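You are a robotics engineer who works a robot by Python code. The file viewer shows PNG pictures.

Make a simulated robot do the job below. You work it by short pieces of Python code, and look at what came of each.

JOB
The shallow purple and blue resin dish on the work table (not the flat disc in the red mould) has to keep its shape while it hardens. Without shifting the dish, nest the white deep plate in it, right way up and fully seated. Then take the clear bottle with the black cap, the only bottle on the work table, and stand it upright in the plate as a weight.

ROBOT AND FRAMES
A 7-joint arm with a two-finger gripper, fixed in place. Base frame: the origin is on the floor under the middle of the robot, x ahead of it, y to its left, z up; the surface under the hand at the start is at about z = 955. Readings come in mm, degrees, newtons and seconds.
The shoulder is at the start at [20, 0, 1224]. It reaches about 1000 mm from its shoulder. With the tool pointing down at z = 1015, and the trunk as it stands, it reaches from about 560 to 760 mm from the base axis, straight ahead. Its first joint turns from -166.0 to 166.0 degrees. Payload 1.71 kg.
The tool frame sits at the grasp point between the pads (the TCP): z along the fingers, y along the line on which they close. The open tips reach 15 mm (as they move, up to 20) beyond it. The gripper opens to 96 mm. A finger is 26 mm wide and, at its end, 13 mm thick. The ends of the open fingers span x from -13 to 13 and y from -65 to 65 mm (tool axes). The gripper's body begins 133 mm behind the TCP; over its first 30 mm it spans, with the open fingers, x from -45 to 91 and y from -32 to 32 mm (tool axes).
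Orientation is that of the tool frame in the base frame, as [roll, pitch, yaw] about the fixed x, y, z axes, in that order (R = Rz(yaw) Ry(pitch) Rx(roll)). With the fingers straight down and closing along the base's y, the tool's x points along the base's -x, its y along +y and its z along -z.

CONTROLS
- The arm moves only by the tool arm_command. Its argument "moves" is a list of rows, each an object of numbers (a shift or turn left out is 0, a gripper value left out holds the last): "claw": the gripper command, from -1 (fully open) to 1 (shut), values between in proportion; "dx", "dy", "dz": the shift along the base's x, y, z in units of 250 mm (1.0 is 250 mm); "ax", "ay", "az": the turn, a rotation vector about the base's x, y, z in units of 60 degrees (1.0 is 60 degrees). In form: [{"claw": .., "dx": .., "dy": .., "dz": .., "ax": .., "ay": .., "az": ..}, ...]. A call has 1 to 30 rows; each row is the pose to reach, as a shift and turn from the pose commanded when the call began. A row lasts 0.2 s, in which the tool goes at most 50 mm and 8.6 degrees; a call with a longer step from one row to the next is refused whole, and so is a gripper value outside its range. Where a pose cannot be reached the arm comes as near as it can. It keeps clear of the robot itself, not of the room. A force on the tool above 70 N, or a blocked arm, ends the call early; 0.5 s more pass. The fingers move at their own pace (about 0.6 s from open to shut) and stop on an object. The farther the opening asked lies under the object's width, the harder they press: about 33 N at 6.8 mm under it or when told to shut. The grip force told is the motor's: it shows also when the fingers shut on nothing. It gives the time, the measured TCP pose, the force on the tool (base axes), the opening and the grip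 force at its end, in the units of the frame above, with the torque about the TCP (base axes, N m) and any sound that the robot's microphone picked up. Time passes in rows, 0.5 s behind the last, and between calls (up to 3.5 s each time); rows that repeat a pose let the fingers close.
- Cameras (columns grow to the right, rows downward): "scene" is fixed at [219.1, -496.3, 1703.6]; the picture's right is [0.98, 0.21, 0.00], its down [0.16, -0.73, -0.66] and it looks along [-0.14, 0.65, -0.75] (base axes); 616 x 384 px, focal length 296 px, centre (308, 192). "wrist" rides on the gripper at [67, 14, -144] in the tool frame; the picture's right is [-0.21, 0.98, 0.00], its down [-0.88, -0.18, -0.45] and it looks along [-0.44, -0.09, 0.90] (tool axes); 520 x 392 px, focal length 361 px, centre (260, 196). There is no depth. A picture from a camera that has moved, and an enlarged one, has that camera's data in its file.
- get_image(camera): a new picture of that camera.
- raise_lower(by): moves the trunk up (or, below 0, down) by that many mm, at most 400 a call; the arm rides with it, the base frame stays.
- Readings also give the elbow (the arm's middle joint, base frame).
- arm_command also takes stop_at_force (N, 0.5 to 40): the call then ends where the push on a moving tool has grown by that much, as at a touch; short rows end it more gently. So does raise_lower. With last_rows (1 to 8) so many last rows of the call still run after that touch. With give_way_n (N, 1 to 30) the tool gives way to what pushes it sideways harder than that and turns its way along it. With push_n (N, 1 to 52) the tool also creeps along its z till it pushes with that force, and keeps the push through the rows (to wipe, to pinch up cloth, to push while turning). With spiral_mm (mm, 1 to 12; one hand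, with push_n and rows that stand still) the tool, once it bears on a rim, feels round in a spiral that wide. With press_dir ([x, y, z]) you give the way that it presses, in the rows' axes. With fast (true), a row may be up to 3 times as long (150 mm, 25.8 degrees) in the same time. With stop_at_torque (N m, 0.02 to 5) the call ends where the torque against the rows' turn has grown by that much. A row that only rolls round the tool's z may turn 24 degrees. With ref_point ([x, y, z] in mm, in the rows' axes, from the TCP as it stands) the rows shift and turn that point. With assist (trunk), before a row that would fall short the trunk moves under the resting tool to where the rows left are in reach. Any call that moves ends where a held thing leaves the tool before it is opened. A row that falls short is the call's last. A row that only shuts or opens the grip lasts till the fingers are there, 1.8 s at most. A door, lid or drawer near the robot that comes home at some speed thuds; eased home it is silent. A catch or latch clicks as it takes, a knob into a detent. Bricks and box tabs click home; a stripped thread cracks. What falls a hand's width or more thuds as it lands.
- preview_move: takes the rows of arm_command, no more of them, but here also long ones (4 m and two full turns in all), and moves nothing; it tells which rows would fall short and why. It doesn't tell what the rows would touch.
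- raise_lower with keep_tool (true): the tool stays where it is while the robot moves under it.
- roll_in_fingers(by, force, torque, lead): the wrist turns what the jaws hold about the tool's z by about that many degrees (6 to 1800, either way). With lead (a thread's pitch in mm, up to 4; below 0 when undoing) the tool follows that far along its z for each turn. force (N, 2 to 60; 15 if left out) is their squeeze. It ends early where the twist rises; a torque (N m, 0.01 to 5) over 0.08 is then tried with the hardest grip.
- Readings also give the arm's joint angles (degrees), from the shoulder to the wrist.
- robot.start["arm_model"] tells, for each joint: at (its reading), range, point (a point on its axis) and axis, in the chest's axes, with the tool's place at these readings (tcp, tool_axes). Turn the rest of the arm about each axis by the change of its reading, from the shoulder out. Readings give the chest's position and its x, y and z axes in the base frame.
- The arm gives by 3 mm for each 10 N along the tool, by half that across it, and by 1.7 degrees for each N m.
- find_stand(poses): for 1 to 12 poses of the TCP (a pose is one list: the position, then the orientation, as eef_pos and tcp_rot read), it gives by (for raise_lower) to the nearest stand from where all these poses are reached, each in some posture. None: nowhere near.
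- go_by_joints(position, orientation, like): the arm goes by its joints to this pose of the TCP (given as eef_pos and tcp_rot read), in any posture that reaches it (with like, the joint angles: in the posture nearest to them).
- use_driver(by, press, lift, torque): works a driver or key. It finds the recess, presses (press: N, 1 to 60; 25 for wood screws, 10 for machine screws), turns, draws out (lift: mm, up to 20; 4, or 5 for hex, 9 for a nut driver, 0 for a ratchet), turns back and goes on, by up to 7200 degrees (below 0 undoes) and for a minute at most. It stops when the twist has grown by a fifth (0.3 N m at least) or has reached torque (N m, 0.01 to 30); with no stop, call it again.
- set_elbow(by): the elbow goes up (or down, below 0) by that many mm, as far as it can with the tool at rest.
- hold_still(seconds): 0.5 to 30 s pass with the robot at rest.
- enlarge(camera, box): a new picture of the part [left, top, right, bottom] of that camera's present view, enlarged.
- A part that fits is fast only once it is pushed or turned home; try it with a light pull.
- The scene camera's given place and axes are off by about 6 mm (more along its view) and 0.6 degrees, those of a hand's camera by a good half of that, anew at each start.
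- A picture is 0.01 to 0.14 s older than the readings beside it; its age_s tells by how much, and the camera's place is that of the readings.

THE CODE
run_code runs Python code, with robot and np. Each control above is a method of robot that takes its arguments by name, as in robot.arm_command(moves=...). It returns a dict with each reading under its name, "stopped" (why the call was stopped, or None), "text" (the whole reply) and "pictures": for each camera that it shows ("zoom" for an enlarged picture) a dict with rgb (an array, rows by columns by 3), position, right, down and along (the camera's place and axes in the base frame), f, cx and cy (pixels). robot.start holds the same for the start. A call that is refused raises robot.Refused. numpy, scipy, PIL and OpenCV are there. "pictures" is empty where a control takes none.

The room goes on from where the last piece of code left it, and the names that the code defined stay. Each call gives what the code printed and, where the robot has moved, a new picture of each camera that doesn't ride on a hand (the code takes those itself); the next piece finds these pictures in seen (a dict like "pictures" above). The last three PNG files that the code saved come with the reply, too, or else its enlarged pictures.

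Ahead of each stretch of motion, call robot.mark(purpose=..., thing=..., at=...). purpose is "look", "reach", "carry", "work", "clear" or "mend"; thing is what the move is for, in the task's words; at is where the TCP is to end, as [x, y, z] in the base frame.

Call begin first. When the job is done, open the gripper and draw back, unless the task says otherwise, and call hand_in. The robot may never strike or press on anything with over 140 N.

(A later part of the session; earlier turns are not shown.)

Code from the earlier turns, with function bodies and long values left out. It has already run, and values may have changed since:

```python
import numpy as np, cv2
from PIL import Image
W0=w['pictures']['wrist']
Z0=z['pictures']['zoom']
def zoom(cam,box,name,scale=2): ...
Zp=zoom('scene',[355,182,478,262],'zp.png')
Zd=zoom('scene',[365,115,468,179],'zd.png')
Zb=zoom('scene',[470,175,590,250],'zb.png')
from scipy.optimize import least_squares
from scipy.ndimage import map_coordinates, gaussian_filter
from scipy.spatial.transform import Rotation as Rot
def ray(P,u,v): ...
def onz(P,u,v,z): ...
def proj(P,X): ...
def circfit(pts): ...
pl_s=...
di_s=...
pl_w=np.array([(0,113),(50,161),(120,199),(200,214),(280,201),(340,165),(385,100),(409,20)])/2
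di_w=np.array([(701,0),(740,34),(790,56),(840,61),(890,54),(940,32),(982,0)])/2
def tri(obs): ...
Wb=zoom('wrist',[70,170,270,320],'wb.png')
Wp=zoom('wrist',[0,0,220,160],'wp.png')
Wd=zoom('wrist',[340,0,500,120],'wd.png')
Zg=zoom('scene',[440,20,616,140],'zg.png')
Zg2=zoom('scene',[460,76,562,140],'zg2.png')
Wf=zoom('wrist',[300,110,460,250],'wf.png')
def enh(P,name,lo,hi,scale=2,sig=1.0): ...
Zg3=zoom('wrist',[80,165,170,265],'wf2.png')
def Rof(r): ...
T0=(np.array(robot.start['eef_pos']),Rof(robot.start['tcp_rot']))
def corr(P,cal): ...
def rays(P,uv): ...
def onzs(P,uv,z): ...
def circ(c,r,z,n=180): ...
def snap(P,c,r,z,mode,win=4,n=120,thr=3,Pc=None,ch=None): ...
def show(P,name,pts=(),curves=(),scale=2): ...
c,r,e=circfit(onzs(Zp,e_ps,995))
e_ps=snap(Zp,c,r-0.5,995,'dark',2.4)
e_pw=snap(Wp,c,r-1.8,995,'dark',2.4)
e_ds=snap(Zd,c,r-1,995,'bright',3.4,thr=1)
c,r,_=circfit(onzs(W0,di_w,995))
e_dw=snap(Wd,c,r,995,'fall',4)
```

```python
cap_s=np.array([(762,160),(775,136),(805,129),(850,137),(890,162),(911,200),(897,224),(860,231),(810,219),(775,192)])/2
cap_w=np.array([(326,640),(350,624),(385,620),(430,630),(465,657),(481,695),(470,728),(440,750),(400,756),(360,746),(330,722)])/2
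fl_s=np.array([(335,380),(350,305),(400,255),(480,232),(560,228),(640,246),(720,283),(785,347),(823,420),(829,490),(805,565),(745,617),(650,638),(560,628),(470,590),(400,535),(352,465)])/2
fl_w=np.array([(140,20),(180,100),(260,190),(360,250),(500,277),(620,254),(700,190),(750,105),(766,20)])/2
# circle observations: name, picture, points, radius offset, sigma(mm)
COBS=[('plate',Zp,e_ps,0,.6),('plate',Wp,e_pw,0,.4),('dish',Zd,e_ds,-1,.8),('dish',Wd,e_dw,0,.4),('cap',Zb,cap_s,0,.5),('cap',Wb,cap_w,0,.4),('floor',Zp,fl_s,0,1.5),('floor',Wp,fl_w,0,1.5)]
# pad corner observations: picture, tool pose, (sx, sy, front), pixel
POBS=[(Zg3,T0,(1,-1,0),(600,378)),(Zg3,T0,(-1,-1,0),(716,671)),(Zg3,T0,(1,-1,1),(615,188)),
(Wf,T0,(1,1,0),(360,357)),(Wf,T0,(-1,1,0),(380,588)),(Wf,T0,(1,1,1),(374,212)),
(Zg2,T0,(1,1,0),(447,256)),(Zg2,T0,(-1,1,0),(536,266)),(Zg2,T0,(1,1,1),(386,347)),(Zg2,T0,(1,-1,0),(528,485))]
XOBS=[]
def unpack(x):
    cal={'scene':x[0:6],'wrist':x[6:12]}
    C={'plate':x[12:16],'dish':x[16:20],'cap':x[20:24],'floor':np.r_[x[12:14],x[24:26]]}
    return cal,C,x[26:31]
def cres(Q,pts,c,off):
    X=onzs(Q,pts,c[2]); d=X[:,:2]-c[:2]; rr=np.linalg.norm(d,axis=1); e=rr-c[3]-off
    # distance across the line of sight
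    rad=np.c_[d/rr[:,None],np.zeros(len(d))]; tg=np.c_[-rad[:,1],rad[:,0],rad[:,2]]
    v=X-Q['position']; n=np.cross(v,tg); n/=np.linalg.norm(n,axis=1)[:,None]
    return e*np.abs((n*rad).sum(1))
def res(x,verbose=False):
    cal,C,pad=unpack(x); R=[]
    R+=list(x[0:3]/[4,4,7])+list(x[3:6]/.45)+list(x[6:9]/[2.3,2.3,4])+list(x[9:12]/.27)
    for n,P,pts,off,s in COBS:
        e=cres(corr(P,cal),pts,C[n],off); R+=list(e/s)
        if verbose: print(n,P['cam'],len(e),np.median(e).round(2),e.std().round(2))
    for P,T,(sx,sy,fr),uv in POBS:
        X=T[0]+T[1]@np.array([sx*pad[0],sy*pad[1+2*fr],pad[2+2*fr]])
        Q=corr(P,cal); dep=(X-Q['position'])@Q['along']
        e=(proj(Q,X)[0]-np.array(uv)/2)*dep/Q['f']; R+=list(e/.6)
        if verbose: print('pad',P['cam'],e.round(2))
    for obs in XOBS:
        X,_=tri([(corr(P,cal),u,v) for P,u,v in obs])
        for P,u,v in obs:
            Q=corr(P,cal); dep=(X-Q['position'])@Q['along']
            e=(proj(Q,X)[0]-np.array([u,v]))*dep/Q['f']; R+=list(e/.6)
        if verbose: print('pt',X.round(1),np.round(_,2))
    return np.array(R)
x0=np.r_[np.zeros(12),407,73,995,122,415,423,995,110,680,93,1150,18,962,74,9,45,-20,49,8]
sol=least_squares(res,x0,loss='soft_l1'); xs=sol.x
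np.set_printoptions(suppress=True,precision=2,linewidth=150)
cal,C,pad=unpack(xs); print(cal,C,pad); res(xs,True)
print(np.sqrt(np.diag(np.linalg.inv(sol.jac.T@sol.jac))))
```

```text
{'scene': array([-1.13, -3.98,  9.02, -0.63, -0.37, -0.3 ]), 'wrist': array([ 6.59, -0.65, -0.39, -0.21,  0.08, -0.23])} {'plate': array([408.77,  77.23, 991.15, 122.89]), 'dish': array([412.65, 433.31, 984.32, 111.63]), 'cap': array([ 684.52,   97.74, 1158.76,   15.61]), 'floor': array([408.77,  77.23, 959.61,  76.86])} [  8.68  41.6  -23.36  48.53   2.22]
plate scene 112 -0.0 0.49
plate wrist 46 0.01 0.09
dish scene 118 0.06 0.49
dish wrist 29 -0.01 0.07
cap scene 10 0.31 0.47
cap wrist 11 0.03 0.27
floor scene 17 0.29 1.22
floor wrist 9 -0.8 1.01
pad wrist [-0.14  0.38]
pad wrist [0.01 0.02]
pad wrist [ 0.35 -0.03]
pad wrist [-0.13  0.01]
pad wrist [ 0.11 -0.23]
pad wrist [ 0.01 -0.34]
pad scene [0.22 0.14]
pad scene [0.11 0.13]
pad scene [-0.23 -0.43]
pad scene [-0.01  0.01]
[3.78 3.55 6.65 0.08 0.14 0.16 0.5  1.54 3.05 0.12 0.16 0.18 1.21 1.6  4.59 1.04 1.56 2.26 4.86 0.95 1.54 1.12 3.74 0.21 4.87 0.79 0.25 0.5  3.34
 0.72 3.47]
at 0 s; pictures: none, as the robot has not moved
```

```python
Zm=zoom('scene',[400,255,570,380],'zm.png'); Zm['cam']='scene'
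def Rside(az,pitch):
    a=np.radians(az);p=np.radians(pitch)
    h=np.array([np.cos(a),np.sin(a),0]); z=h*np.cos(p)+np.array([0,0,-np.sin(p)]); y=h*np.sin(p)+np.array([0,0,np.cos(p)])
    return np.stack([np.cross(y,z),y,z],1)
def eul(R): return Rot.from_matrix(R).as_euler('xyz',degrees=True)
CMD=[T0[0].copy(),T0[1].copy(),-1.0]
def row(p,R,claw=None,base=None):
    base=base or CMD
    d=(np.array(p)-base[0])/250; a=np.degrees(Rot.from_matrix(R@base[1].T).as_rotvec())/60
    r=dict(dx=d[0],dy=d[1],dz=d[2],ax=a[0],ay=a[1],az=a[2])
    if claw is not None: r['claw']=claw
    return {k:float(v) for k,v in r.items()}
for az in [90,75,60,50]:
    R=Rside(az,28); h=np.array([np.cos(np.radians(az)),np.sin(np.radians(az)),0])
    g=np.array([409,77,985])-112*h; d=np.array([413,433,1000])-112*h
    ps=[g-50*h+[0,0,20],g,g+[0,0,70],d+[0,0,55],d,d-60*h]
    print(az,robot.preview_move(moves=[row(p,R) for p in ps])['text'])
```

```text
zm.png 908.1 -235.7 -193.5 (384, 616, 3)
90 every row is in reach
75 every row is in reach
60 would fall short: row 4, 5, 6 (row 4: joint 4 at its end (1 is at the shoulder); short by 325.0 mm and 0.0 degrees; no clear posture reaches the last pose from here; it does with the tool turned by [-13.0, 19.0, 19.0] degrees about the base axes; with assist the robot looks for a place from which the rows are in reach)
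50 would fall short: row 1, 2, 3, 4, 5, 6 (row 1: joint 4 at its end (1 is at the shoulder); short by 145.0 mm and 23.0 degrees; no clear posture reaches the last pose from here; with assist the robot looks for a place from which the rows are in reach)
at 0 s; pictures: scene, zm.png
```

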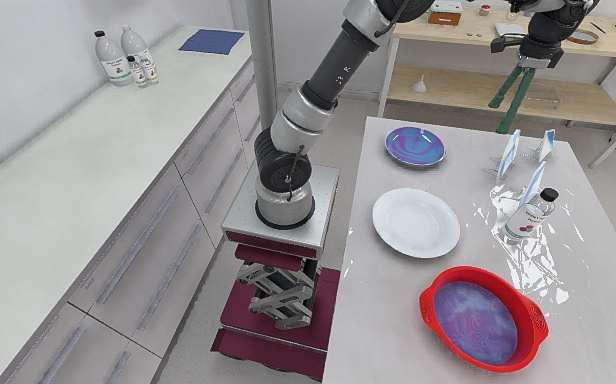

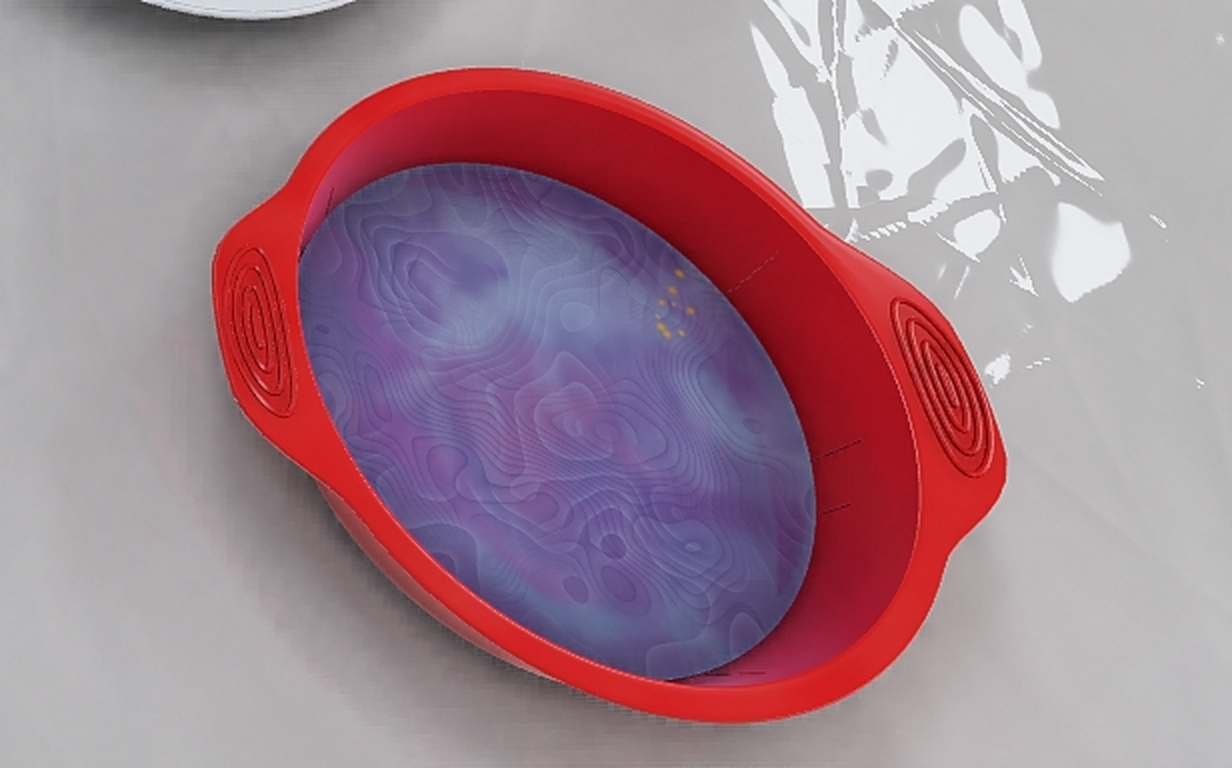

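```python
Q=corr(Zm,cal)
m_in=np.array([(500,90),(400,110),(335,165),(300,260),(312,370),(370,490),(450,585),(560,657),(690,688),(800,672),(880,610),(918,500),(905,400),(850,290),(760,190),(640,118)])/2
m_fl=np.array([(310,245),(350,193),(450,163),(550,177),(650,225),(740,305),(795,400),(816,500),(800,590),(745,657),(680,679)])/2
for z in [1005,1015,1025]:
    print(z,circfit(onzs(Q,m_in,z)), onzs(Q,np.array([(215,255),(235,402),(285,185),(315,478),(490,68),(350,115)])/2,z)[:,:2].tolist())
for z in [960,965,970]: print(z,circfit(onzs(Q,m_fl,z)))
Qw=corr(W0,cal)
for z in [1005,1015,1025]:
    c,r,_=circfit(onzs(Q,m_in,z)); X=onzs(Qw,np.array([(0,278),(22,320),(32,370),(25,412)])/2,z); print(z,np.linalg.norm(X[:,:2]-c,axis=1)-r)
AM=robot.start['arm_model']
def fk(q,chest=None,axes=None):
    chest=np.array(robot.start['chest position']) if chest is None else np.array(chest)
    A=np.array(robot.start['chest axes'] if axes is None else axes).T
    pts=np.array(AM['point']+[AM['tcp']],float); ax=np.array(AM['axis'],float); R=np.array(AM['tool_axes']).T
    for i in range(7):
        Ri=Rot.from_rotvec(ax[i]/np.linalg.norm(ax[i])*np.radians(q[i]-AM['at'][i])).as_matrix()
        pts[i+1:]=(pts[i+1:]-pts[i])@Ri.T+pts[i]; ax[i+1:]=ax[i+1:]@Ri.T; R=Ri@R
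    return pts@A.T+chest,A@R
def ik(p,R,q0,chest=None):
    rg=np.array(AM['range'])
    f=lambda q:(lambda o:np.r_[o[0][-1]-p,5*np.degrees(Rot.from_matrix(o[1]@R.T).as_rotvec()),.03*(q-q0)])(fk(q,chest))
    s=least_squares(f,np.clip(q0,rg[:,0]+.1,rg[:,1]-.1),bounds=(rg[:,0],rg[:,1])); return s.x,np.linalg.norm(s.fun[:6])
for az in [90,75,65]:
    R=Rside(az,28); h=np.array([np.cos(np.radians(az)),np.sin(np.radians(az)),0])
    g=np.array([409,77,985])-112*h; d=np.array([413,433,1000])-112*h
    q=np.array(AM['at'])
    for p in [g-50*h+[0,0,20],g,g+[0,0,70],(g+d)/2+[0,0,60],d+[0,0,55],d,d-60*h]:
        q,e=ik(p,R,q); print(az,q.round(0),round(e,1),fk(q)[0][[3,5]].round(0).tolist())
```

```text
1005 (array([ 551.79, -171.21]), np.float64(108.37090692579307), np.float64(1.4688838760540512)) [[413.5573089512219, -162.80787459276166], [419.70377758690336, -217.5335445361211], [441.1852274189613, -127.61286861812454], [446.9458410018518, -238.15378969631877], [526.3670405901439, -56.371647802624125], [468.3107301615772, -90.97827450182302]]
1015 (array([ 546.96, -175.77]), np.float64(106.81047886111892), np.float64(1.447733479799538)) [[410.7137803508185, -167.48723974373274], [416.77174624688257, -221.42491710070436], [437.94388559941524, -132.79900515836505], [443.62155235312923, -241.74825223069948], [521.8991694774262, -62.583583641547364], [464.6788093854766, -96.69191099955793]]
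1025 (array([ 542.12, -180.33]), np.float64(105.25005079644605), np.float64(1.426583083545013)) [[407.87025175041515, -172.16660489470388], [413.8397149068619, -225.31628966528757], [434.7025437798692, -137.98514169860556], [440.29726370440665, -245.34271476508013], [517.4312983647086, -68.79551948047055], [461.04688860937597, -102.40554749729284]]
960 (array([ 551.61, -171.21]), np.float64(97.17013270029456), np.float64(0.7553462315971139))
965 (array([ 549.34, -173.35]), np.float64(96.51312915039632), np.float64(0.7502390536837038))
970 (array([ 547.08, -175.49]), np.float64(95.85612560049431), np.float64(0.7451318757702933))
1005 [-11.4  -11.57 -11.48 -10.28]
1015 [2.24 2.72 2.23 1.42]
1025 [16.04 17.01 16.09 13.73]
90 [ 48.  55.  13. 106.  38.  69. -67.] 0.0 [[260.0, -255.0, 1426.0], [409.0, -312.0, 1126.0]]
90 [ 46.  56.  15. 111.  42.  62. -69.] 0.0 [[276.0, -246.0, 1418.0], [409.0, -262.0, 1106.0]]
90 [ 46.  47.  16. 114.  42.  67. -65.] 0.0 [[249.0, -223.0, 1472.0], [409.0, -262.0, 1176.0]]
90 [ 34.  46.  27. 127.  62.  48. -70.] 0.0 [[289.0, -160.0, 1480.0], [411.0, -84.0, 1173.0]]
90 [ 16.  49.  36. 126.  90.  35. -79.] 0.0 [[338.0, -66.0, 1466.0], [413.0, 94.0, 1176.0]]
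90 [ 14.  57.  34. 124.  94.  34. -88.] 0.0 [[369.0, -66.0, 1417.0], [413.0, 94.0, 1121.0]]
90 [ 20.  55.  29. 126.  84.  39. -85.] 0.0 [[355.0, -99.0, 1428.0], [413.0, 34.0, 1121.0]]
75 [ 48.  50.   2. 123.  55.  65. -82.] 0.1 [[245.0, -244.0, 1455.0], [308.0, -299.0, 1126.0]]
75 [ 44.  52.   5. 126.  62.  59. -86.] 0.0 [[267.0, -236.0, 1441.0], [321.0, -250.0, 1106.0]]
75 [ 44.  42.   5. 129.  59.  64. -78.] 0.0 [[235.0, -202.0, 1501.0], [321.0, -250.0, 1176.0]]
75 [ 27.  40.  15. 143.  92.  52. -93.] 0.0 [[283.0, -120.0, 1507.0], [323.0, -72.0, 1173.0]]
75 [   0.   42.   22.  141.  127.   50. -100.] 0.0 [[314.0, 13.0, 1502.0], [325.0, 106.0, 1176.0]]
75 [  -2.   51.   19.  139.  130.   54. -108.] 0.0 [[356.0, 24.0, 1449.0], [325.0, 106.0, 1121.0]]
75 [   5.   51.   15.  143.  121.   57. -110.] 0.0 [[355.0, -18.0, 1451.0], [310.0, 48.0, 1121.0]]
65 [ 42.  49. -10. 133.  68.  68. -95.] 0.1 [[259.0, -224.0, 1461.0], [245.0, -276.0, 1126.0]]
65 [ 38.  52.  -6. 135.  77.  65. -99.] 0.0 [[286.0, -211.0, 1444.0], [266.0, -230.0, 1106.0]]
65 [ 37.  40.  -7. 138.  72.  67. -89.] 0.0 [[246.0, -175.0, 1510.0], [266.0, -230.0, 1176.0]]
65 [ 10.  40.  -3. 147. 102.  66. -96.] 24.4 [[304.0, -51.0, 1508.0], [298.0, -62.0, 1168.0]]
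65 [-19.  39.   8. 147. 144.  63. -98.] 6.0 [[284.0, 100.0, 1514.0], [277.0, 127.0, 1175.0]]
65 [ -21.   50.    6.  146.  146.   71. -104.] 0.0 [[329.0, 122.0, 1455.0], [270.0, 126.0, 1121.0]]
65 [-24.  53.  -9. 147. 132.  80. -99.] 28.2 [[336.0, 132.0, 1439.0], [278.0, 71.0, 1110.0]]
at 0 s; pictures: none, as the robot has not moved
```

```python
from scipy.spatial.transform import Slerp
from scipy.special import comb
def hdir(az): return np.array([np.cos(np.radians(az)),np.sin(np.radians(az)),0])
def bez(ps,t):
    ps=np.array(ps,float);n=len(ps)-1
    return sum(comb(n,i)*(1-t)**(n-i)*t**i*ps[i] for i in range(n+1))
def cl(w): return 1-2*w/96
def slerp(R0,R1,t): return Rot.from_rotvec(Rot.from_matrix(R1@R0.T).as_rotvec()*t).as_matrix()@R0
def plan(p,R=None,claw=None,via=(),step=42,dang=7.5,ease=True,nmin=1):
    R=CMD[1] if R is None else R; claw=CMD[2] if claw is None else claw
    ps=[CMD[0]]+list(via)+[p]
    ts=np.linspace(0,1,400); X=np.array([bez(ps,t) for t in ts]); s=np.r_[0,np.cumsum(np.linalg.norm(np.diff(X,axis=0),axis=1))]; L=s[-1]
    ang=np.degrees(Rot.from_matrix(R@CMD[1].T).magnitude())
    for n in range(nmin,31):
        w=np.ones(n)
        if ease and n>=3: w[0]=w[-1]=.45
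        if ease and n>=6: w[0]=w[-1]=.35; w[1]=w[-2]=.75
        w/=w.sum()
        if w.max()*L<=step and w.max()*ang<=dang: break
    out=[]
    for u in np.cumsum(w):
        u=min(u,1); t=np.interp(u*L,s,ts) if L>1e-6 else u
        out.append((bez(ps,t),slerp(CMD[1],R,u),CMD[2]+(claw-CMD[2])*u))
    return out
LAST=robot.start
def run(poses,**kw):
    global LAST
    r=robot.arm_command(moves=[row(*q) for q in poses],**kw); LAST=r
    if r['stopped']:
        CMD[0]=np.array(r['eef_pos']);CMD[1]=Rof(r['tcp_rot']);CMD[2]=poses[-1][2]
    else:
        CMD[0]=np.array(poses[-1][0]);CMD[1]=poses[-1][1];CMD[2]=poses[-1][2]
    print(r['text']); print('aim',np.round(poses[-1][0],1),eul(poses[-1][1]).round(1),'stopped',r['stopped'])
    return r
def pose(): return np.array(LAST['eef_pos']),Rof(LAST['tcp_rot'])
camT=dict(position=T0[1].T@(W0['position']-T0[0]),**{k:T0[1].T@W0[k] for k in('right','down','along')})
def wcam(p,R): return dict(position=p+R@camT['position'],right=R@camT['right'],down=R@camT['down'],along=R@camT['along'],f=W0['f'],cx=260,cy=196,cam='wrist')
AZ=78; Rg=Rside(AZ,27); g=np.array([409,77,985])-112*hdir(AZ)
pre=g-62*hdir(AZ)+[0,0,26]
ps=[T0[0],np.array([400,-70,1170]),pre]
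for t in [.3,.4,.5,.6,.7,.8,.9,1]:
    p=bez(ps,t); R=slerp(T0[1],Rg,t); Pw=wcam(p,R)
    def vis(c):
        uv=proj(Pw,circ(c,c[3],c[2])); return ((uv[:,0]>0)&(uv[:,0]<520)&(uv[:,1]>0)&(uv[:,1]<392)).mean().round(2)
    print(t,p.round(0),vis(C['plate']),vis(C['dish']),vis(C['cap']))
```

```text
0.3 [ 466.   74. 1204.] 0.58 0.3 0.82
0.4 [ 446.   34. 1180.] 0.62 0.34 0.68
0.5 [ 428.   -1. 1155.] 0.64 0.4 0.81
0.6 [ 413.  -31. 1128.] 0.66 0.41 1.0
0.7 [ 399.  -54. 1101.] 0.67 0.42 1.0
0.8 [ 388.  -73. 1072.] 0.68 0.43 1.0
0.9 [ 379.  -86. 1042.] 0.68 0.43 0.0
1 [ 373.  -93. 1011.] 0.68 0.43 0.0
at 0 s; pictures: none, as the robot has not moved
```

```python
t=.62
p1=bez(ps,t); c1=ps[0]+(ps[1]-ps[0])*t
robot.mark(purpose='reach',thing='white deep plate',at=[float(v) for v in g])
r=run(plan(p1,slerp(T0[1],Rg,.68),cl(45),via=[c1]))
def wshot(name=None,scale=2):
    P=robot.get_image(camera='wrist')['pictures']['wrist']; P['cam']='wrist'
    if name: Image.fromarray(P['rgb']).resize((520*scale,392*scale),Image.LANCZOS).save(name)
    return P
def zoom(cam,box,name=None,scale=2):
    z=robot.enlarge(camera=cam,box=[int(b) for b in box])['pictures']['zoom']; z['cam']=cam
    if name:
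        im=Image.fromarray(z['rgb']); im.resize((im.width*scale,im.height*scale),Image.LANCZOS).save(name)
    return z
T1=pose(); W1=wshot()
def overlay(P,name,names=('plate','dish','cap','floor')):
    Q=corr(P,cal); show(P,name,curves=[proj(Q,circ(C[n],C[n][3],C[n][2])) for n in names])
overlay(W1,'w1.png')
```

```text
time: 3.4
eef_pos: [407.8, -37.9, 1123.1]
tcp_rot: [136.9, 1.5, 171.7]
contact_force: [-0.7, 0.2, 0.2]
moment: [0.01, -0.01, -0.02]
gripper_width: 44.2
grip_force: 0.1
joint angles: [26.6, 22.1, -6.4, 126.4, 48.7, 62.3, -61.1]
elbow: [184.3, -87.4, 1580.9]
joints allow a turn about the tool's z of: [240.0, -120.0]
trunk travel left (down, up): [-304.0, 82.0]
chest position: [19.9, 0.3, 1224.2]
chest axes: [[0.9999, 0.0003, -0.0164], [-0.0003, 1.0, 0.0], [0.0164, 0.0, 0.9999]]
aim [ 409.8  -35.8 1123.1] [137.1   1.5 171.8] stopped None
at 3 s; pictures: scene, w1.png
```

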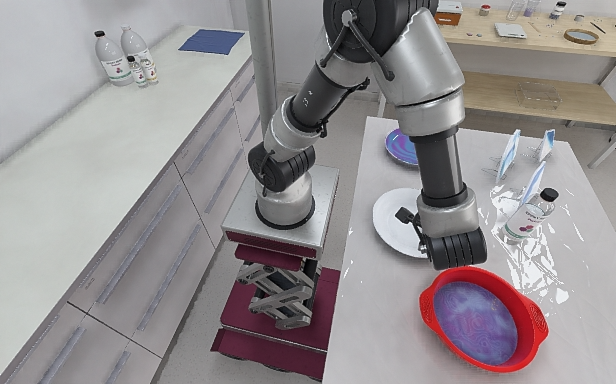

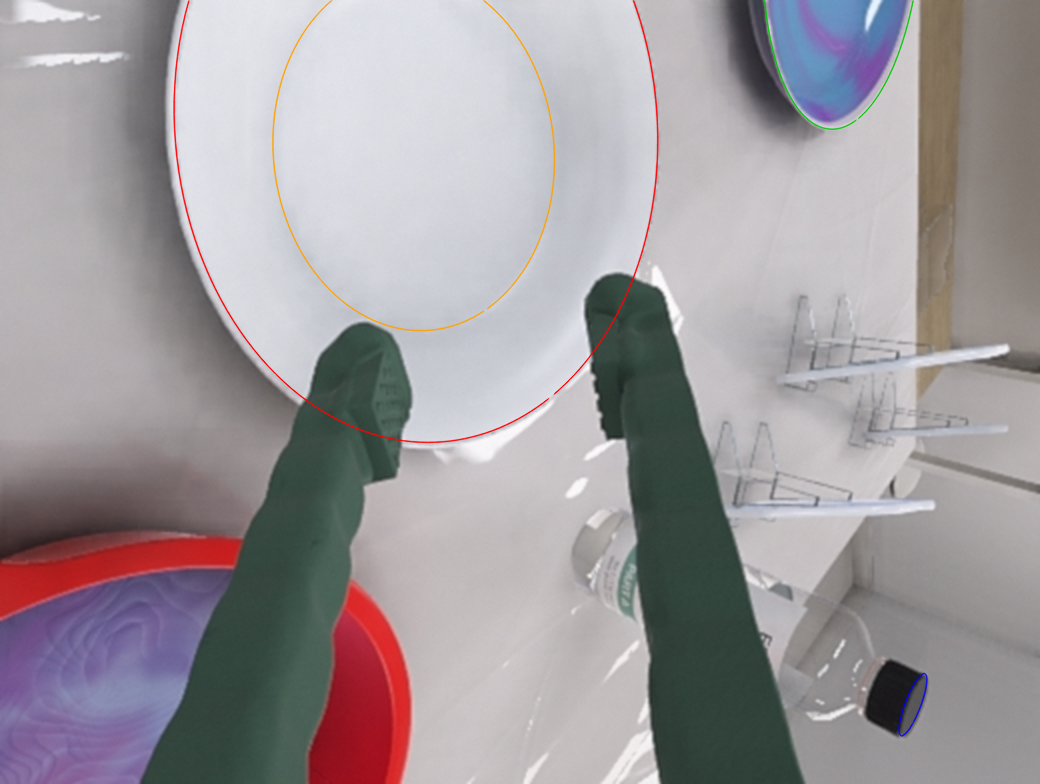

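```python
W1p=zoom('wrist',[60,0,365,230]); W1d=zoom('wrist',[355,0,475,90],'w1d.png'); W1c=zoom('wrist',[380,300,490,383],'w1c.png')
enh(W1p,'w1p.png',170,235)
```

```text
at 3 s; pictures: w1d.png, w1c.png, w1p.png
```

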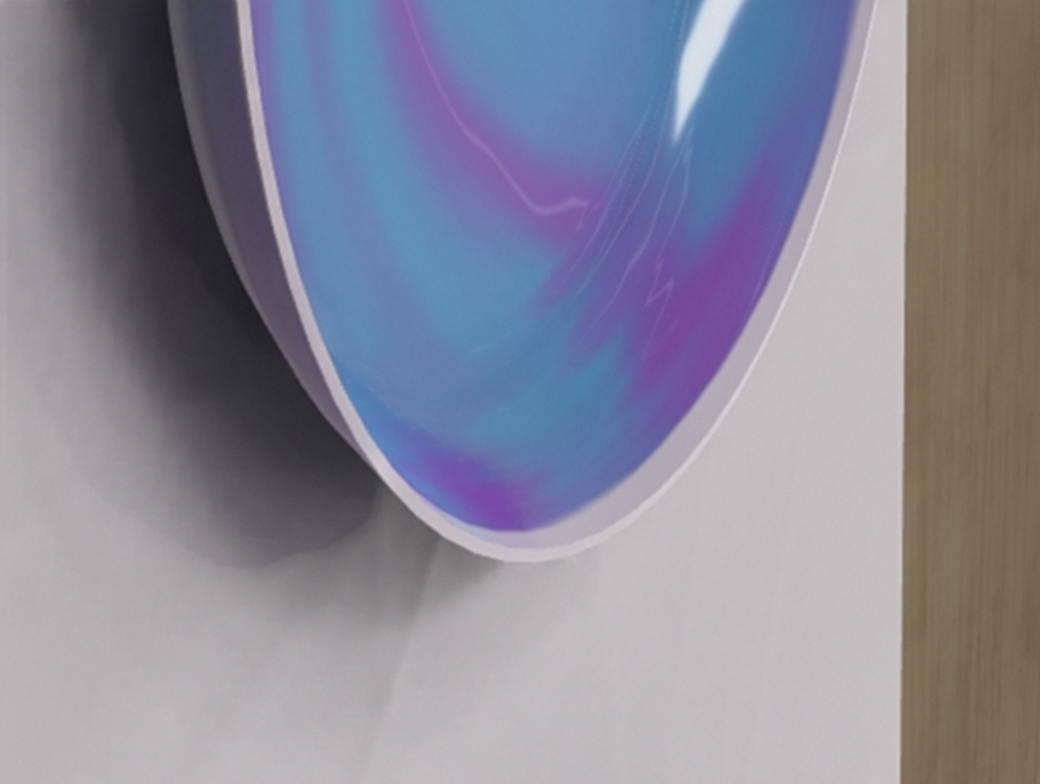

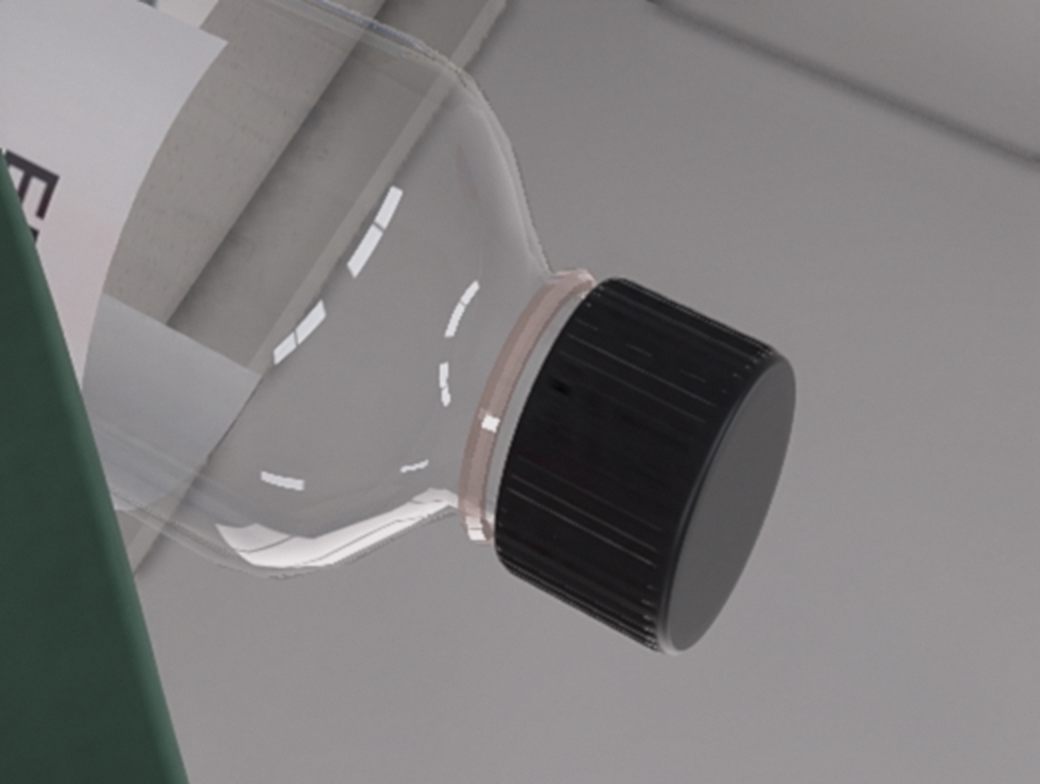

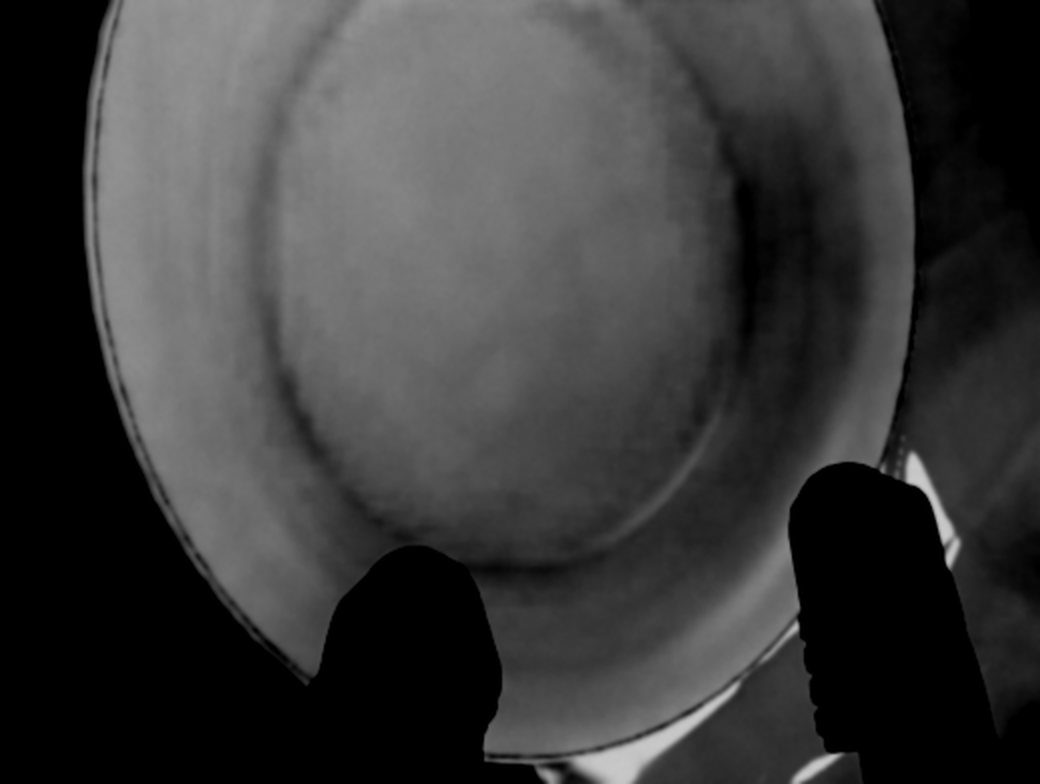

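```python
def notgreen(P,pts,m=5):
    a=P['rgb'].astype(int); gm=((a[...,1]-a[...,0])>14)&((a[...,1]-a[...,2])>4)&(a[...,1]<140)
    gm=cv2.dilate(gm.astype(np.uint8),np.ones((2*m+1,2*m+1)))
    return np.array([p for p in pts if not gm[int(p[1]),int(p[0])]])
c=C['plate']; e1=notgreen(W1p,snap(W1p,c,c[3],c[2],'dark',4,Pc=corr(W1p,cal),thr=2))
cc,rr,ee=circfit(onzs(corr(W1p,cal),e1,c[2])); print(cc,rr,ee)
e1=notgreen(W1p,snap(W1p,cc,rr-.3,c[2],'dark',2.6,Pc=corr(W1p,cal),thr=2))
c=C['dish']; e2=snap(W1d,c,c[3]-1,c[2],'bright',5,Pc=corr(W1d,cal),thr=.8)
cap1=np.array([(779,356),(794,385),(790,450),(765,540),(725,615),(680,651),(665,620),(674,545),(700,465),(740,392)])/2
fl1=np.array([(352,5),(295,95),(263,200),(270,330),(310,445),(385,525),(510,569),(620,540),(700,460),(744,330),(743,200),(705,90),(635,5)])/2
COBS+=[('plate',W1p,e1,0,.4),('dish',W1d,e2,-1,.5),('cap',W1c,cap1,0,.4),('floor',W1p,fl1,0,1.2)]
def solve():
    global xs,cal,C,pad
    sol=least_squares(res,xs,loss='soft_l1'); xs=sol.x
    cal,C,pad=unpack(xs); print(cal,C,pad); res(xs,True)
    print(np.sqrt(np.diag(np.linalg.inv(sol.jac.T@sol.jac))))
solve()
show(W1p,'a.png',[e1]);show(W1d,'b.png',[e2])
def rz(P,u,v,c,zs):
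    Q=corr(P,cal); return [round(float(np.linalg.norm(onz(Q,u/2,v/2,z)[:2]-c[:2])),1) for z in zs]
zs=C['plate'][2]-np.array([0,4,8,12,16,20,24])
print(zs)
for n,P,u,v in [('A far',W1p,808,270),('A near',W1p,213,230),('A sc',Zp,560,163),('A sc',Zp,900,450),('B far',W1p,862,270),('B near',W1p,163,230),('B side',W1p,560,670),('B sc',Zp,560,132),('B sc r',Zp,945,450),('B w0',Wp,500,400),('B w0r',Wp,858,30),('C w0',Wp,500,455),('C w0r',Wp,900,30)]:
    print(n,rz(P,u,v,C['plate'],zs))
```

```text
[409.75  77.23] 123.0455373932061 0.1290345729285471
{'scene': array([ 3.07, -4.75, 17.4 , -0.76, -0.38, -0.33]), 'wrist': array([ 6.32, -2.17,  4.17, -0.23,  0.1 , -0.26])} {'plate': array([410.23,  78.19, 989.93, 121.85]), 'dish': array([413.98, 431.77, 982.06, 110.7 ]), 'cap': array([ 683.32,   98.8 , 1156.62,   15.54]), 'floor': array([410.23,  78.19, 959.42,  76.79])} [  8.61  41.19 -19.77  48.02   5.61]
plate scene 112 -0.05 0.5
plate wrist 46 0.01 0.09
dish scene 118 0.05 0.5
dish wrist 29 0.01 0.06
cap scene 10 0.23 0.47
cap wrist 11 -0.09 0.3
floor scene 17 -0.56 1.35
floor wrist 9 -1.33 0.86
plate wrist 62 0.02 0.09
dish wrist 50 -0.02 0.27
cap wrist 10 0.25 0.33
floor wrist 13 0.86 0.62
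pad wrist [0.03 0.28]
pad wrist [ 0.18 -0.08]
pad wrist [ 0.56 -0.18]
pad wrist [ 0.04 -0.05]
pad wrist [ 0.26 -0.27]
pad wrist [ 0.13 -0.4 ]
pad scene [0.36 0.09]
pad scene [0.24 0.09]
pad scene [-0.1  -0.48]
pad scene [-0.01  0.05]
[1.05 1.04 4.19 0.05 0.1  0.09 0.33 0.92 1.89 0.07 0.06 0.1  0.52 0.85 0.72 0.36 0.96 0.44 0.64 0.35 0.69 0.49 1.29 0.15 0.93 0.4  0.26 0.37 1.66
 0.62 1.7 ]
[989.93 985.93 981.93 977.93 973.93 969.93 965.93]
A far [71.6, 76.0, 80.4, 84.8, 89.2, 93.6, 98.0]
A near [100.2, 98.6, 96.9, 95.3, 93.7, 92.0, 90.4]
A sc [76.6, 80.0, 83.4, 86.8, 90.3, 93.8, 97.3]
A sc [86.5, 87.5, 88.7, 90.1, 91.5, 93.0, 94.7]
B far [95.3, 100.1, 104.9, 109.7, 114.5, 119.3, 124.1]
B near [109.7, 108.3, 106.8, 105.3, 103.8, 102.3, 100.8]
B side [98.2, 99.3, 100.4, 101.6, 102.9, 104.3, 105.8]
B sc [89.7, 93.2, 96.8, 100.3, 103.9, 107.5, 111.1]
B sc r [98.8, 100.2, 101.6, 103.1, 104.7, 106.4, 108.2]
B w0 [99.0, 99.6, 100.2, 100.8, 101.5, 102.1, 102.8]
B w0r [101.3, 100.5, 99.8, 99.0, 98.2, 97.5, 96.7]
C w0 [111.7, 112.4, 113.2, 114.0, 114.8, 115.6, 116.5]
C w0r [110.2, 109.5, 108.9, 108.2, 107.5, 106.8, 106.1]
at 3 s; pictures: a.png, b.png
```

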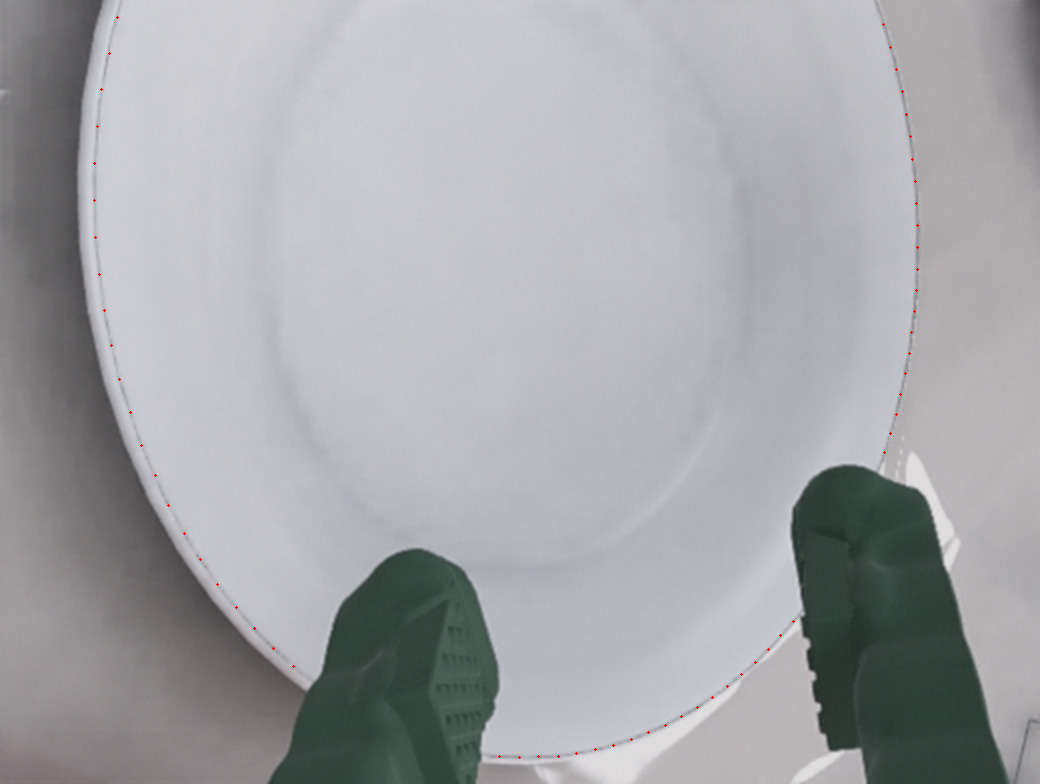

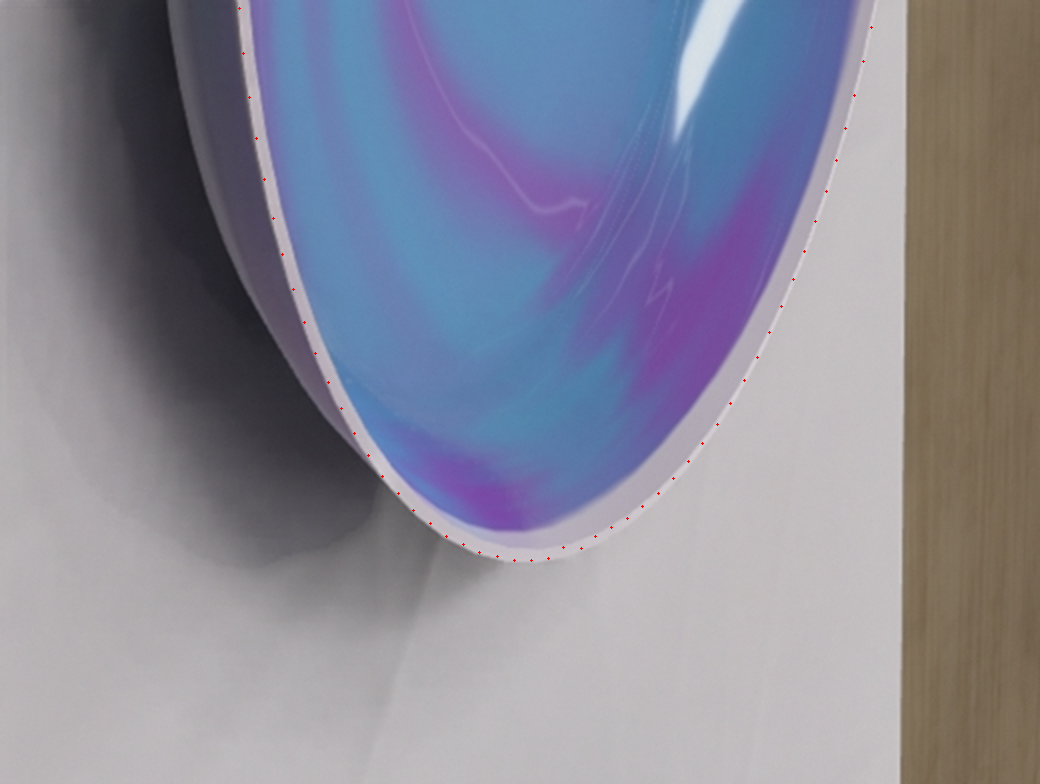

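```python
Q0=corr(W0,cal);Q1=corr(W1,cal);Qb=corr(Zb,cal)
for a,b,s in [((587,371),(726,421),(315,238)),((662,405),(764,423),(410,150)),((871,313),(803,295),None)]:
    o=[(Q0,a[0]/2,a[1]/2),(Q1,b[0]/2,b[1]/2)]+([(Qb,s[0]/2,s[1]/2)] if s else [])
    print(tri(o))
Qd=corr(Zd,cal);Q1d=corr(W1d,cal)
for z in [948,952,955,958]:
    print(z,onzs(Qd,np.array([(27,16),(620,93),(1231,170)])/2,z)[:,:2].round(1).tolist(),onzs(Q1d,np.array([(907,2),(901,780)])/2,z)[:,:2].round(1).tolist())
def intool(P,T,u,v,x):
    Q=corr(P,cal); o=T[1].T@(Q['position']-T[0]); d=T[1].T@ray(Q,u/2,v/2); return o+d*(x-o[0])/d[0]
for uv in [(358,210),(368,168),(400,122),(460,102),(500,113),(540,134),(585,150),(605,185),(618,290),(635,420)]:
    print(uv,intool(Wf,T0,*uv,12).round(1),intool(Wf,T0,*uv,9).round(1))
print()
for uv in [(792,520),(800,492),(820,472),(850,464),(885,476),(915,487),(931,510),(943,560)]:
    print(uv,intool(W1p,T1,*uv,12).round(1),intool(W1p,T1,*uv,9).round(1))
W1s=zoom('wrist',[330,135,470,270],'w1s.png')
W1b=zoom('wrist',[270,235,370,320],'w1b.png')
```

```text
(array([689.02, 251.7 , 956.91]), [np.float64(0.43055956260755857), np.float64(0.5589439721457967), np.float64(0.4746121895719913)])
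(array([726.15, 299.  , 956.9 ]), [np.float64(0.16651492080130828), np.float64(1.0121868200222432), np.float64(1.143494006493415)])
(array([707.46, 465.08, 906.56]), [np.float64(1.4974333959882584), np.float64(1.4974333959883217)])
948 [[226.0, 619.9], [432.2, 620.0], [634.6, 621.4]] [[492.3, 625.6], [658.0, 625.2]]
952 [[226.0, 614.0], [431.0, 614.0], [632.4, 615.5]] [[490.0, 615.5], [653.5, 615.1]]
955 [[226.0, 609.6], [430.1, 609.6], [630.7, 611.0]] [[488.3, 608.0], [650.0, 607.6]]
958 [[225.9, 605.1], [429.3, 605.2], [629.1, 606.6]] [[486.7, 600.4], [646.6, 600.0]]
(358, 210) [12.  45.1 -3. ] [ 9.  46.5  4.6]
(368, 168) [12.  47.6  4.9] [ 9.  49.2 13.1]
(400, 122) [12.  52.1 13.7] [ 9.  53.9 22.3]
(460, 102) [12.  57.2 15.6] [ 9.  59.3 24.3]
(500, 113) [12.  59.1 11.3] [ 9.  61.3 19.7]
(540, 134) [12.  60.3  5. ] [ 9.  62.6 13.2]
(585, 150) [12.  62.   0.1] [ 9.  64.3  7.9]
(605, 185) [12.  61.  -7.2] [ 9.  63.3  0.2]
(618, 290) [ 12.   56.1 -24.4] [  9.   58.2 -17.9]
(635, 420) [ 12.   51.4 -41.1] [  9.   53.2 -35.6]

(792, 520) [12.  23.8  3. ] [ 9.  24.  11.1]
(800, 492) [12.  25.6 12.6] [ 9.  25.9 21.2]
(820, 472) [12.  28.9 19. ] [ 9.  29.3 28. ]
(850, 464) [12.  33.  19.9] [ 9.  33.7 28.9]
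(885, 476) [12.  36.6 12.4] [ 9.  37.5 21. ]
(915, 487) [12.  39.5  6.2] [ 9.  40.5 14.5]
(931, 510) [12.  39.9 -2.6] [ 9.  40.9  5.2]
(943, 560) [ 12.   38.5 -17.7] [  9.   39.4 -10.8]
at 3 s; pictures: w1s.png, w1b.png
```

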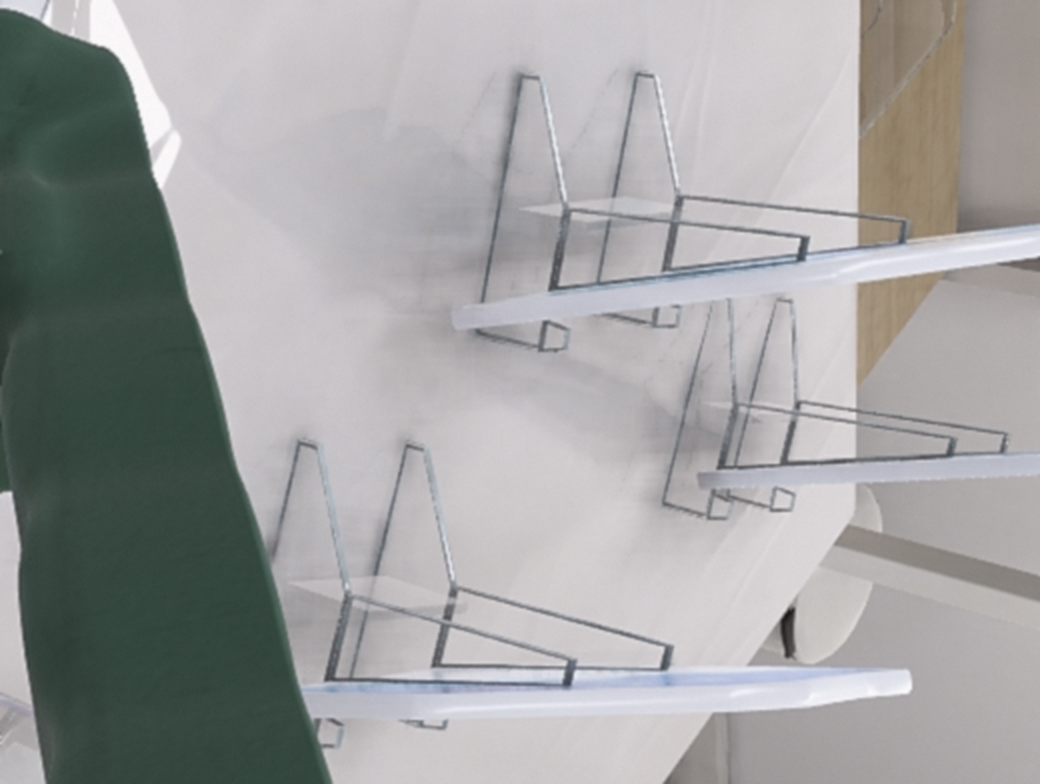

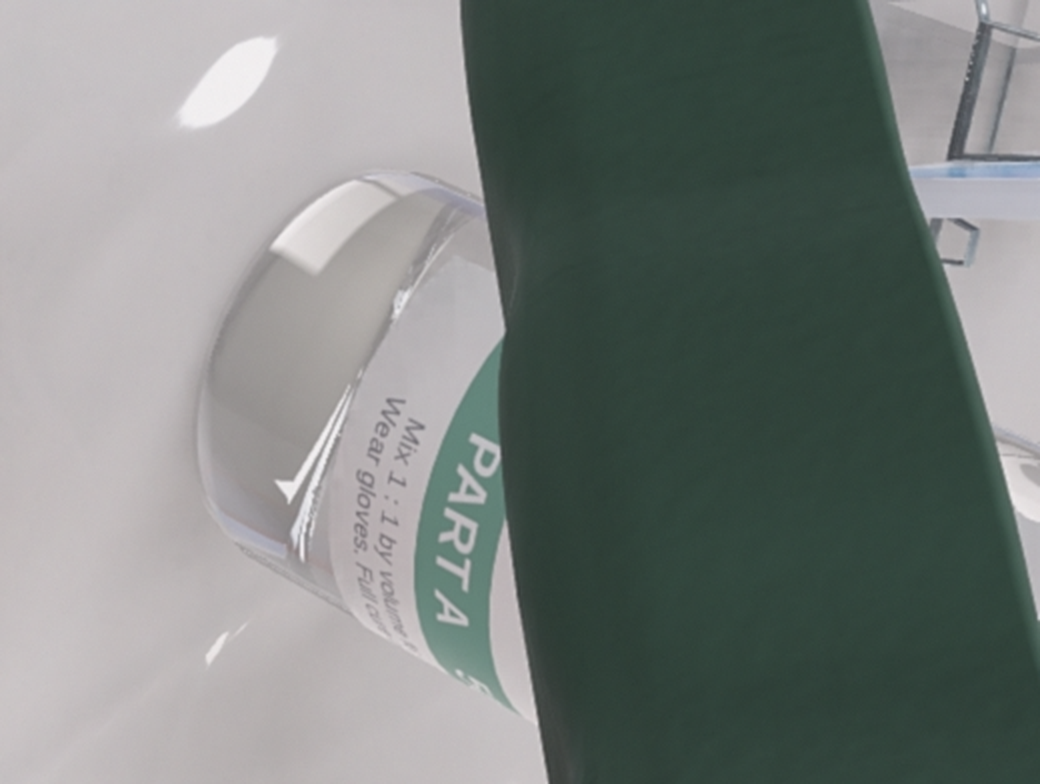

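```python
Rg=Rside(AZ,30); h=hdir(AZ)
g=np.r_[C['plate'][:2],986.5]-115*h
pre=g-42*Rg[:,2]
off=CMD[0]-pose()[0]
robot.mark(purpose='reach',thing='white deep plate',at=[float(v) for v in g])
r=run(plan(pre+off,Rg,cl(16),via=[pre+off-18*h+[0,0,35]],step=35))
T2=pose(); W2=wshot(); overlay(W2,'w2.png',('plate','dish','floor'))
print(pre)
```

```text
time: 4.9
eef_pos: [377.5, -69.8, 1007.2]
tcp_rot: [119.9, 0.1, 167.7]
contact_force: [0.3, -0.4, -1.1]
moment: [0.0, -0.01, -0.03]
gripper_width: 16.1
grip_force: 0.0
joint angles: [40.6, 47.6, -4.9, 124.3, 56.8, 67.8, -85.5]
elbow: [265.2, -210.5, 1468.9]
joints allow a turn about the tool's z of: [270.0, -200.0]
trunk travel left (down, up): [-304.0, 82.0]
chest position: [20.0, 0.3, 1224.7]
chest axes: [[0.9999, 0.0, -0.0165], [0.0, 1.0, 0.0], [0.0165, 0.0, 0.9999]]
aim [ 380.8  -67.8 1007.5] [120.   0. 168.] stopped None
[ 378.76  -69.88 1007.5 ]
at 5 s; pictures: scene, w2.png
```

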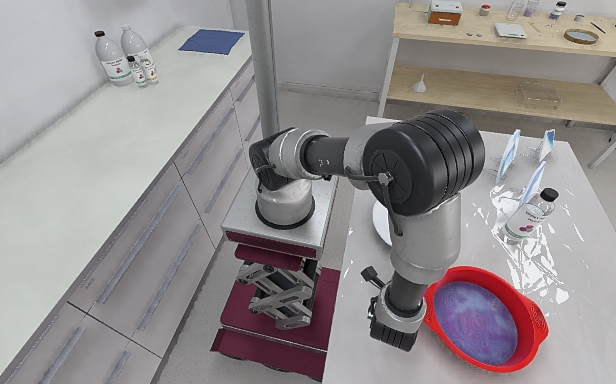

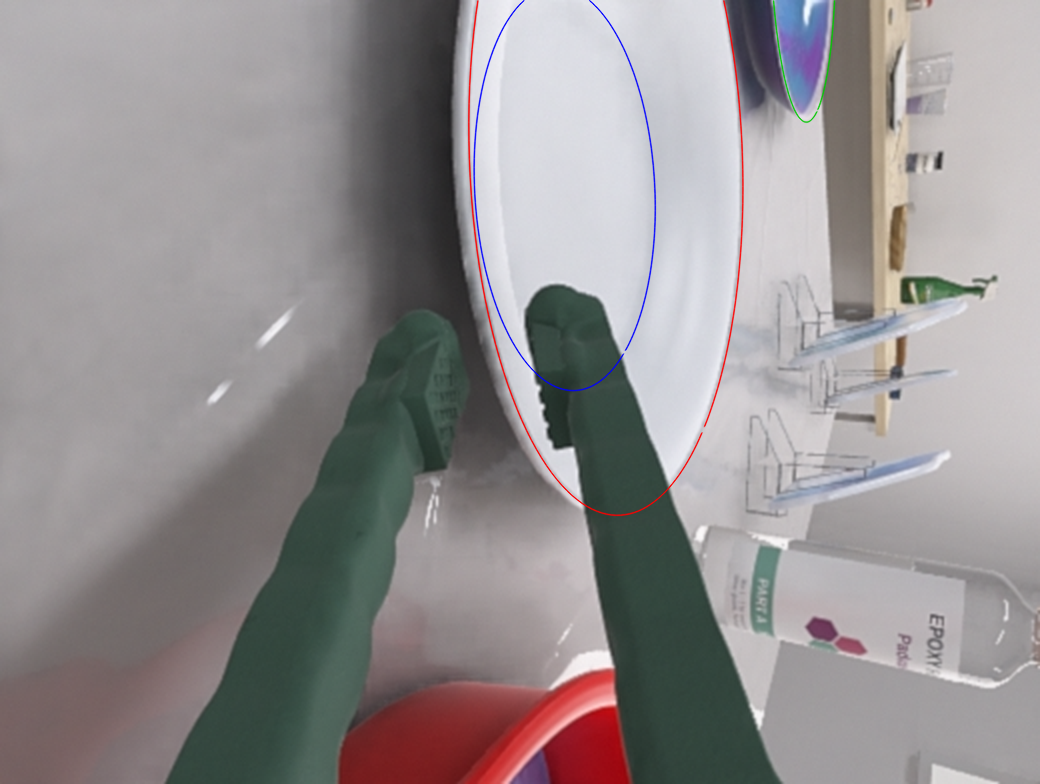

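```python
W2p=zoom('wrist',[170,20,400,250]); W2d=zoom('wrist',[350,0,440,68],'w2d.png'); W2f=zoom('wrist',[175,130,325,245],'w2f.png')
c=C['plate']; e3=notgreen(W2p,snap(W2p,c,c[3],c[2],'dark',4,n=240,Pc=corr(W2p,cal),thr=2))
show(W2p,'a.png',[e3])
print(circfit(onzs(corr(W2p,cal),e3,c[2])))
```

```text
(array([408.58,  77.51]), np.float64(120.76619871662068), np.float64(0.7896161761816543))
at 5 s; pictures: w2d.png, w2f.png, a.png
```

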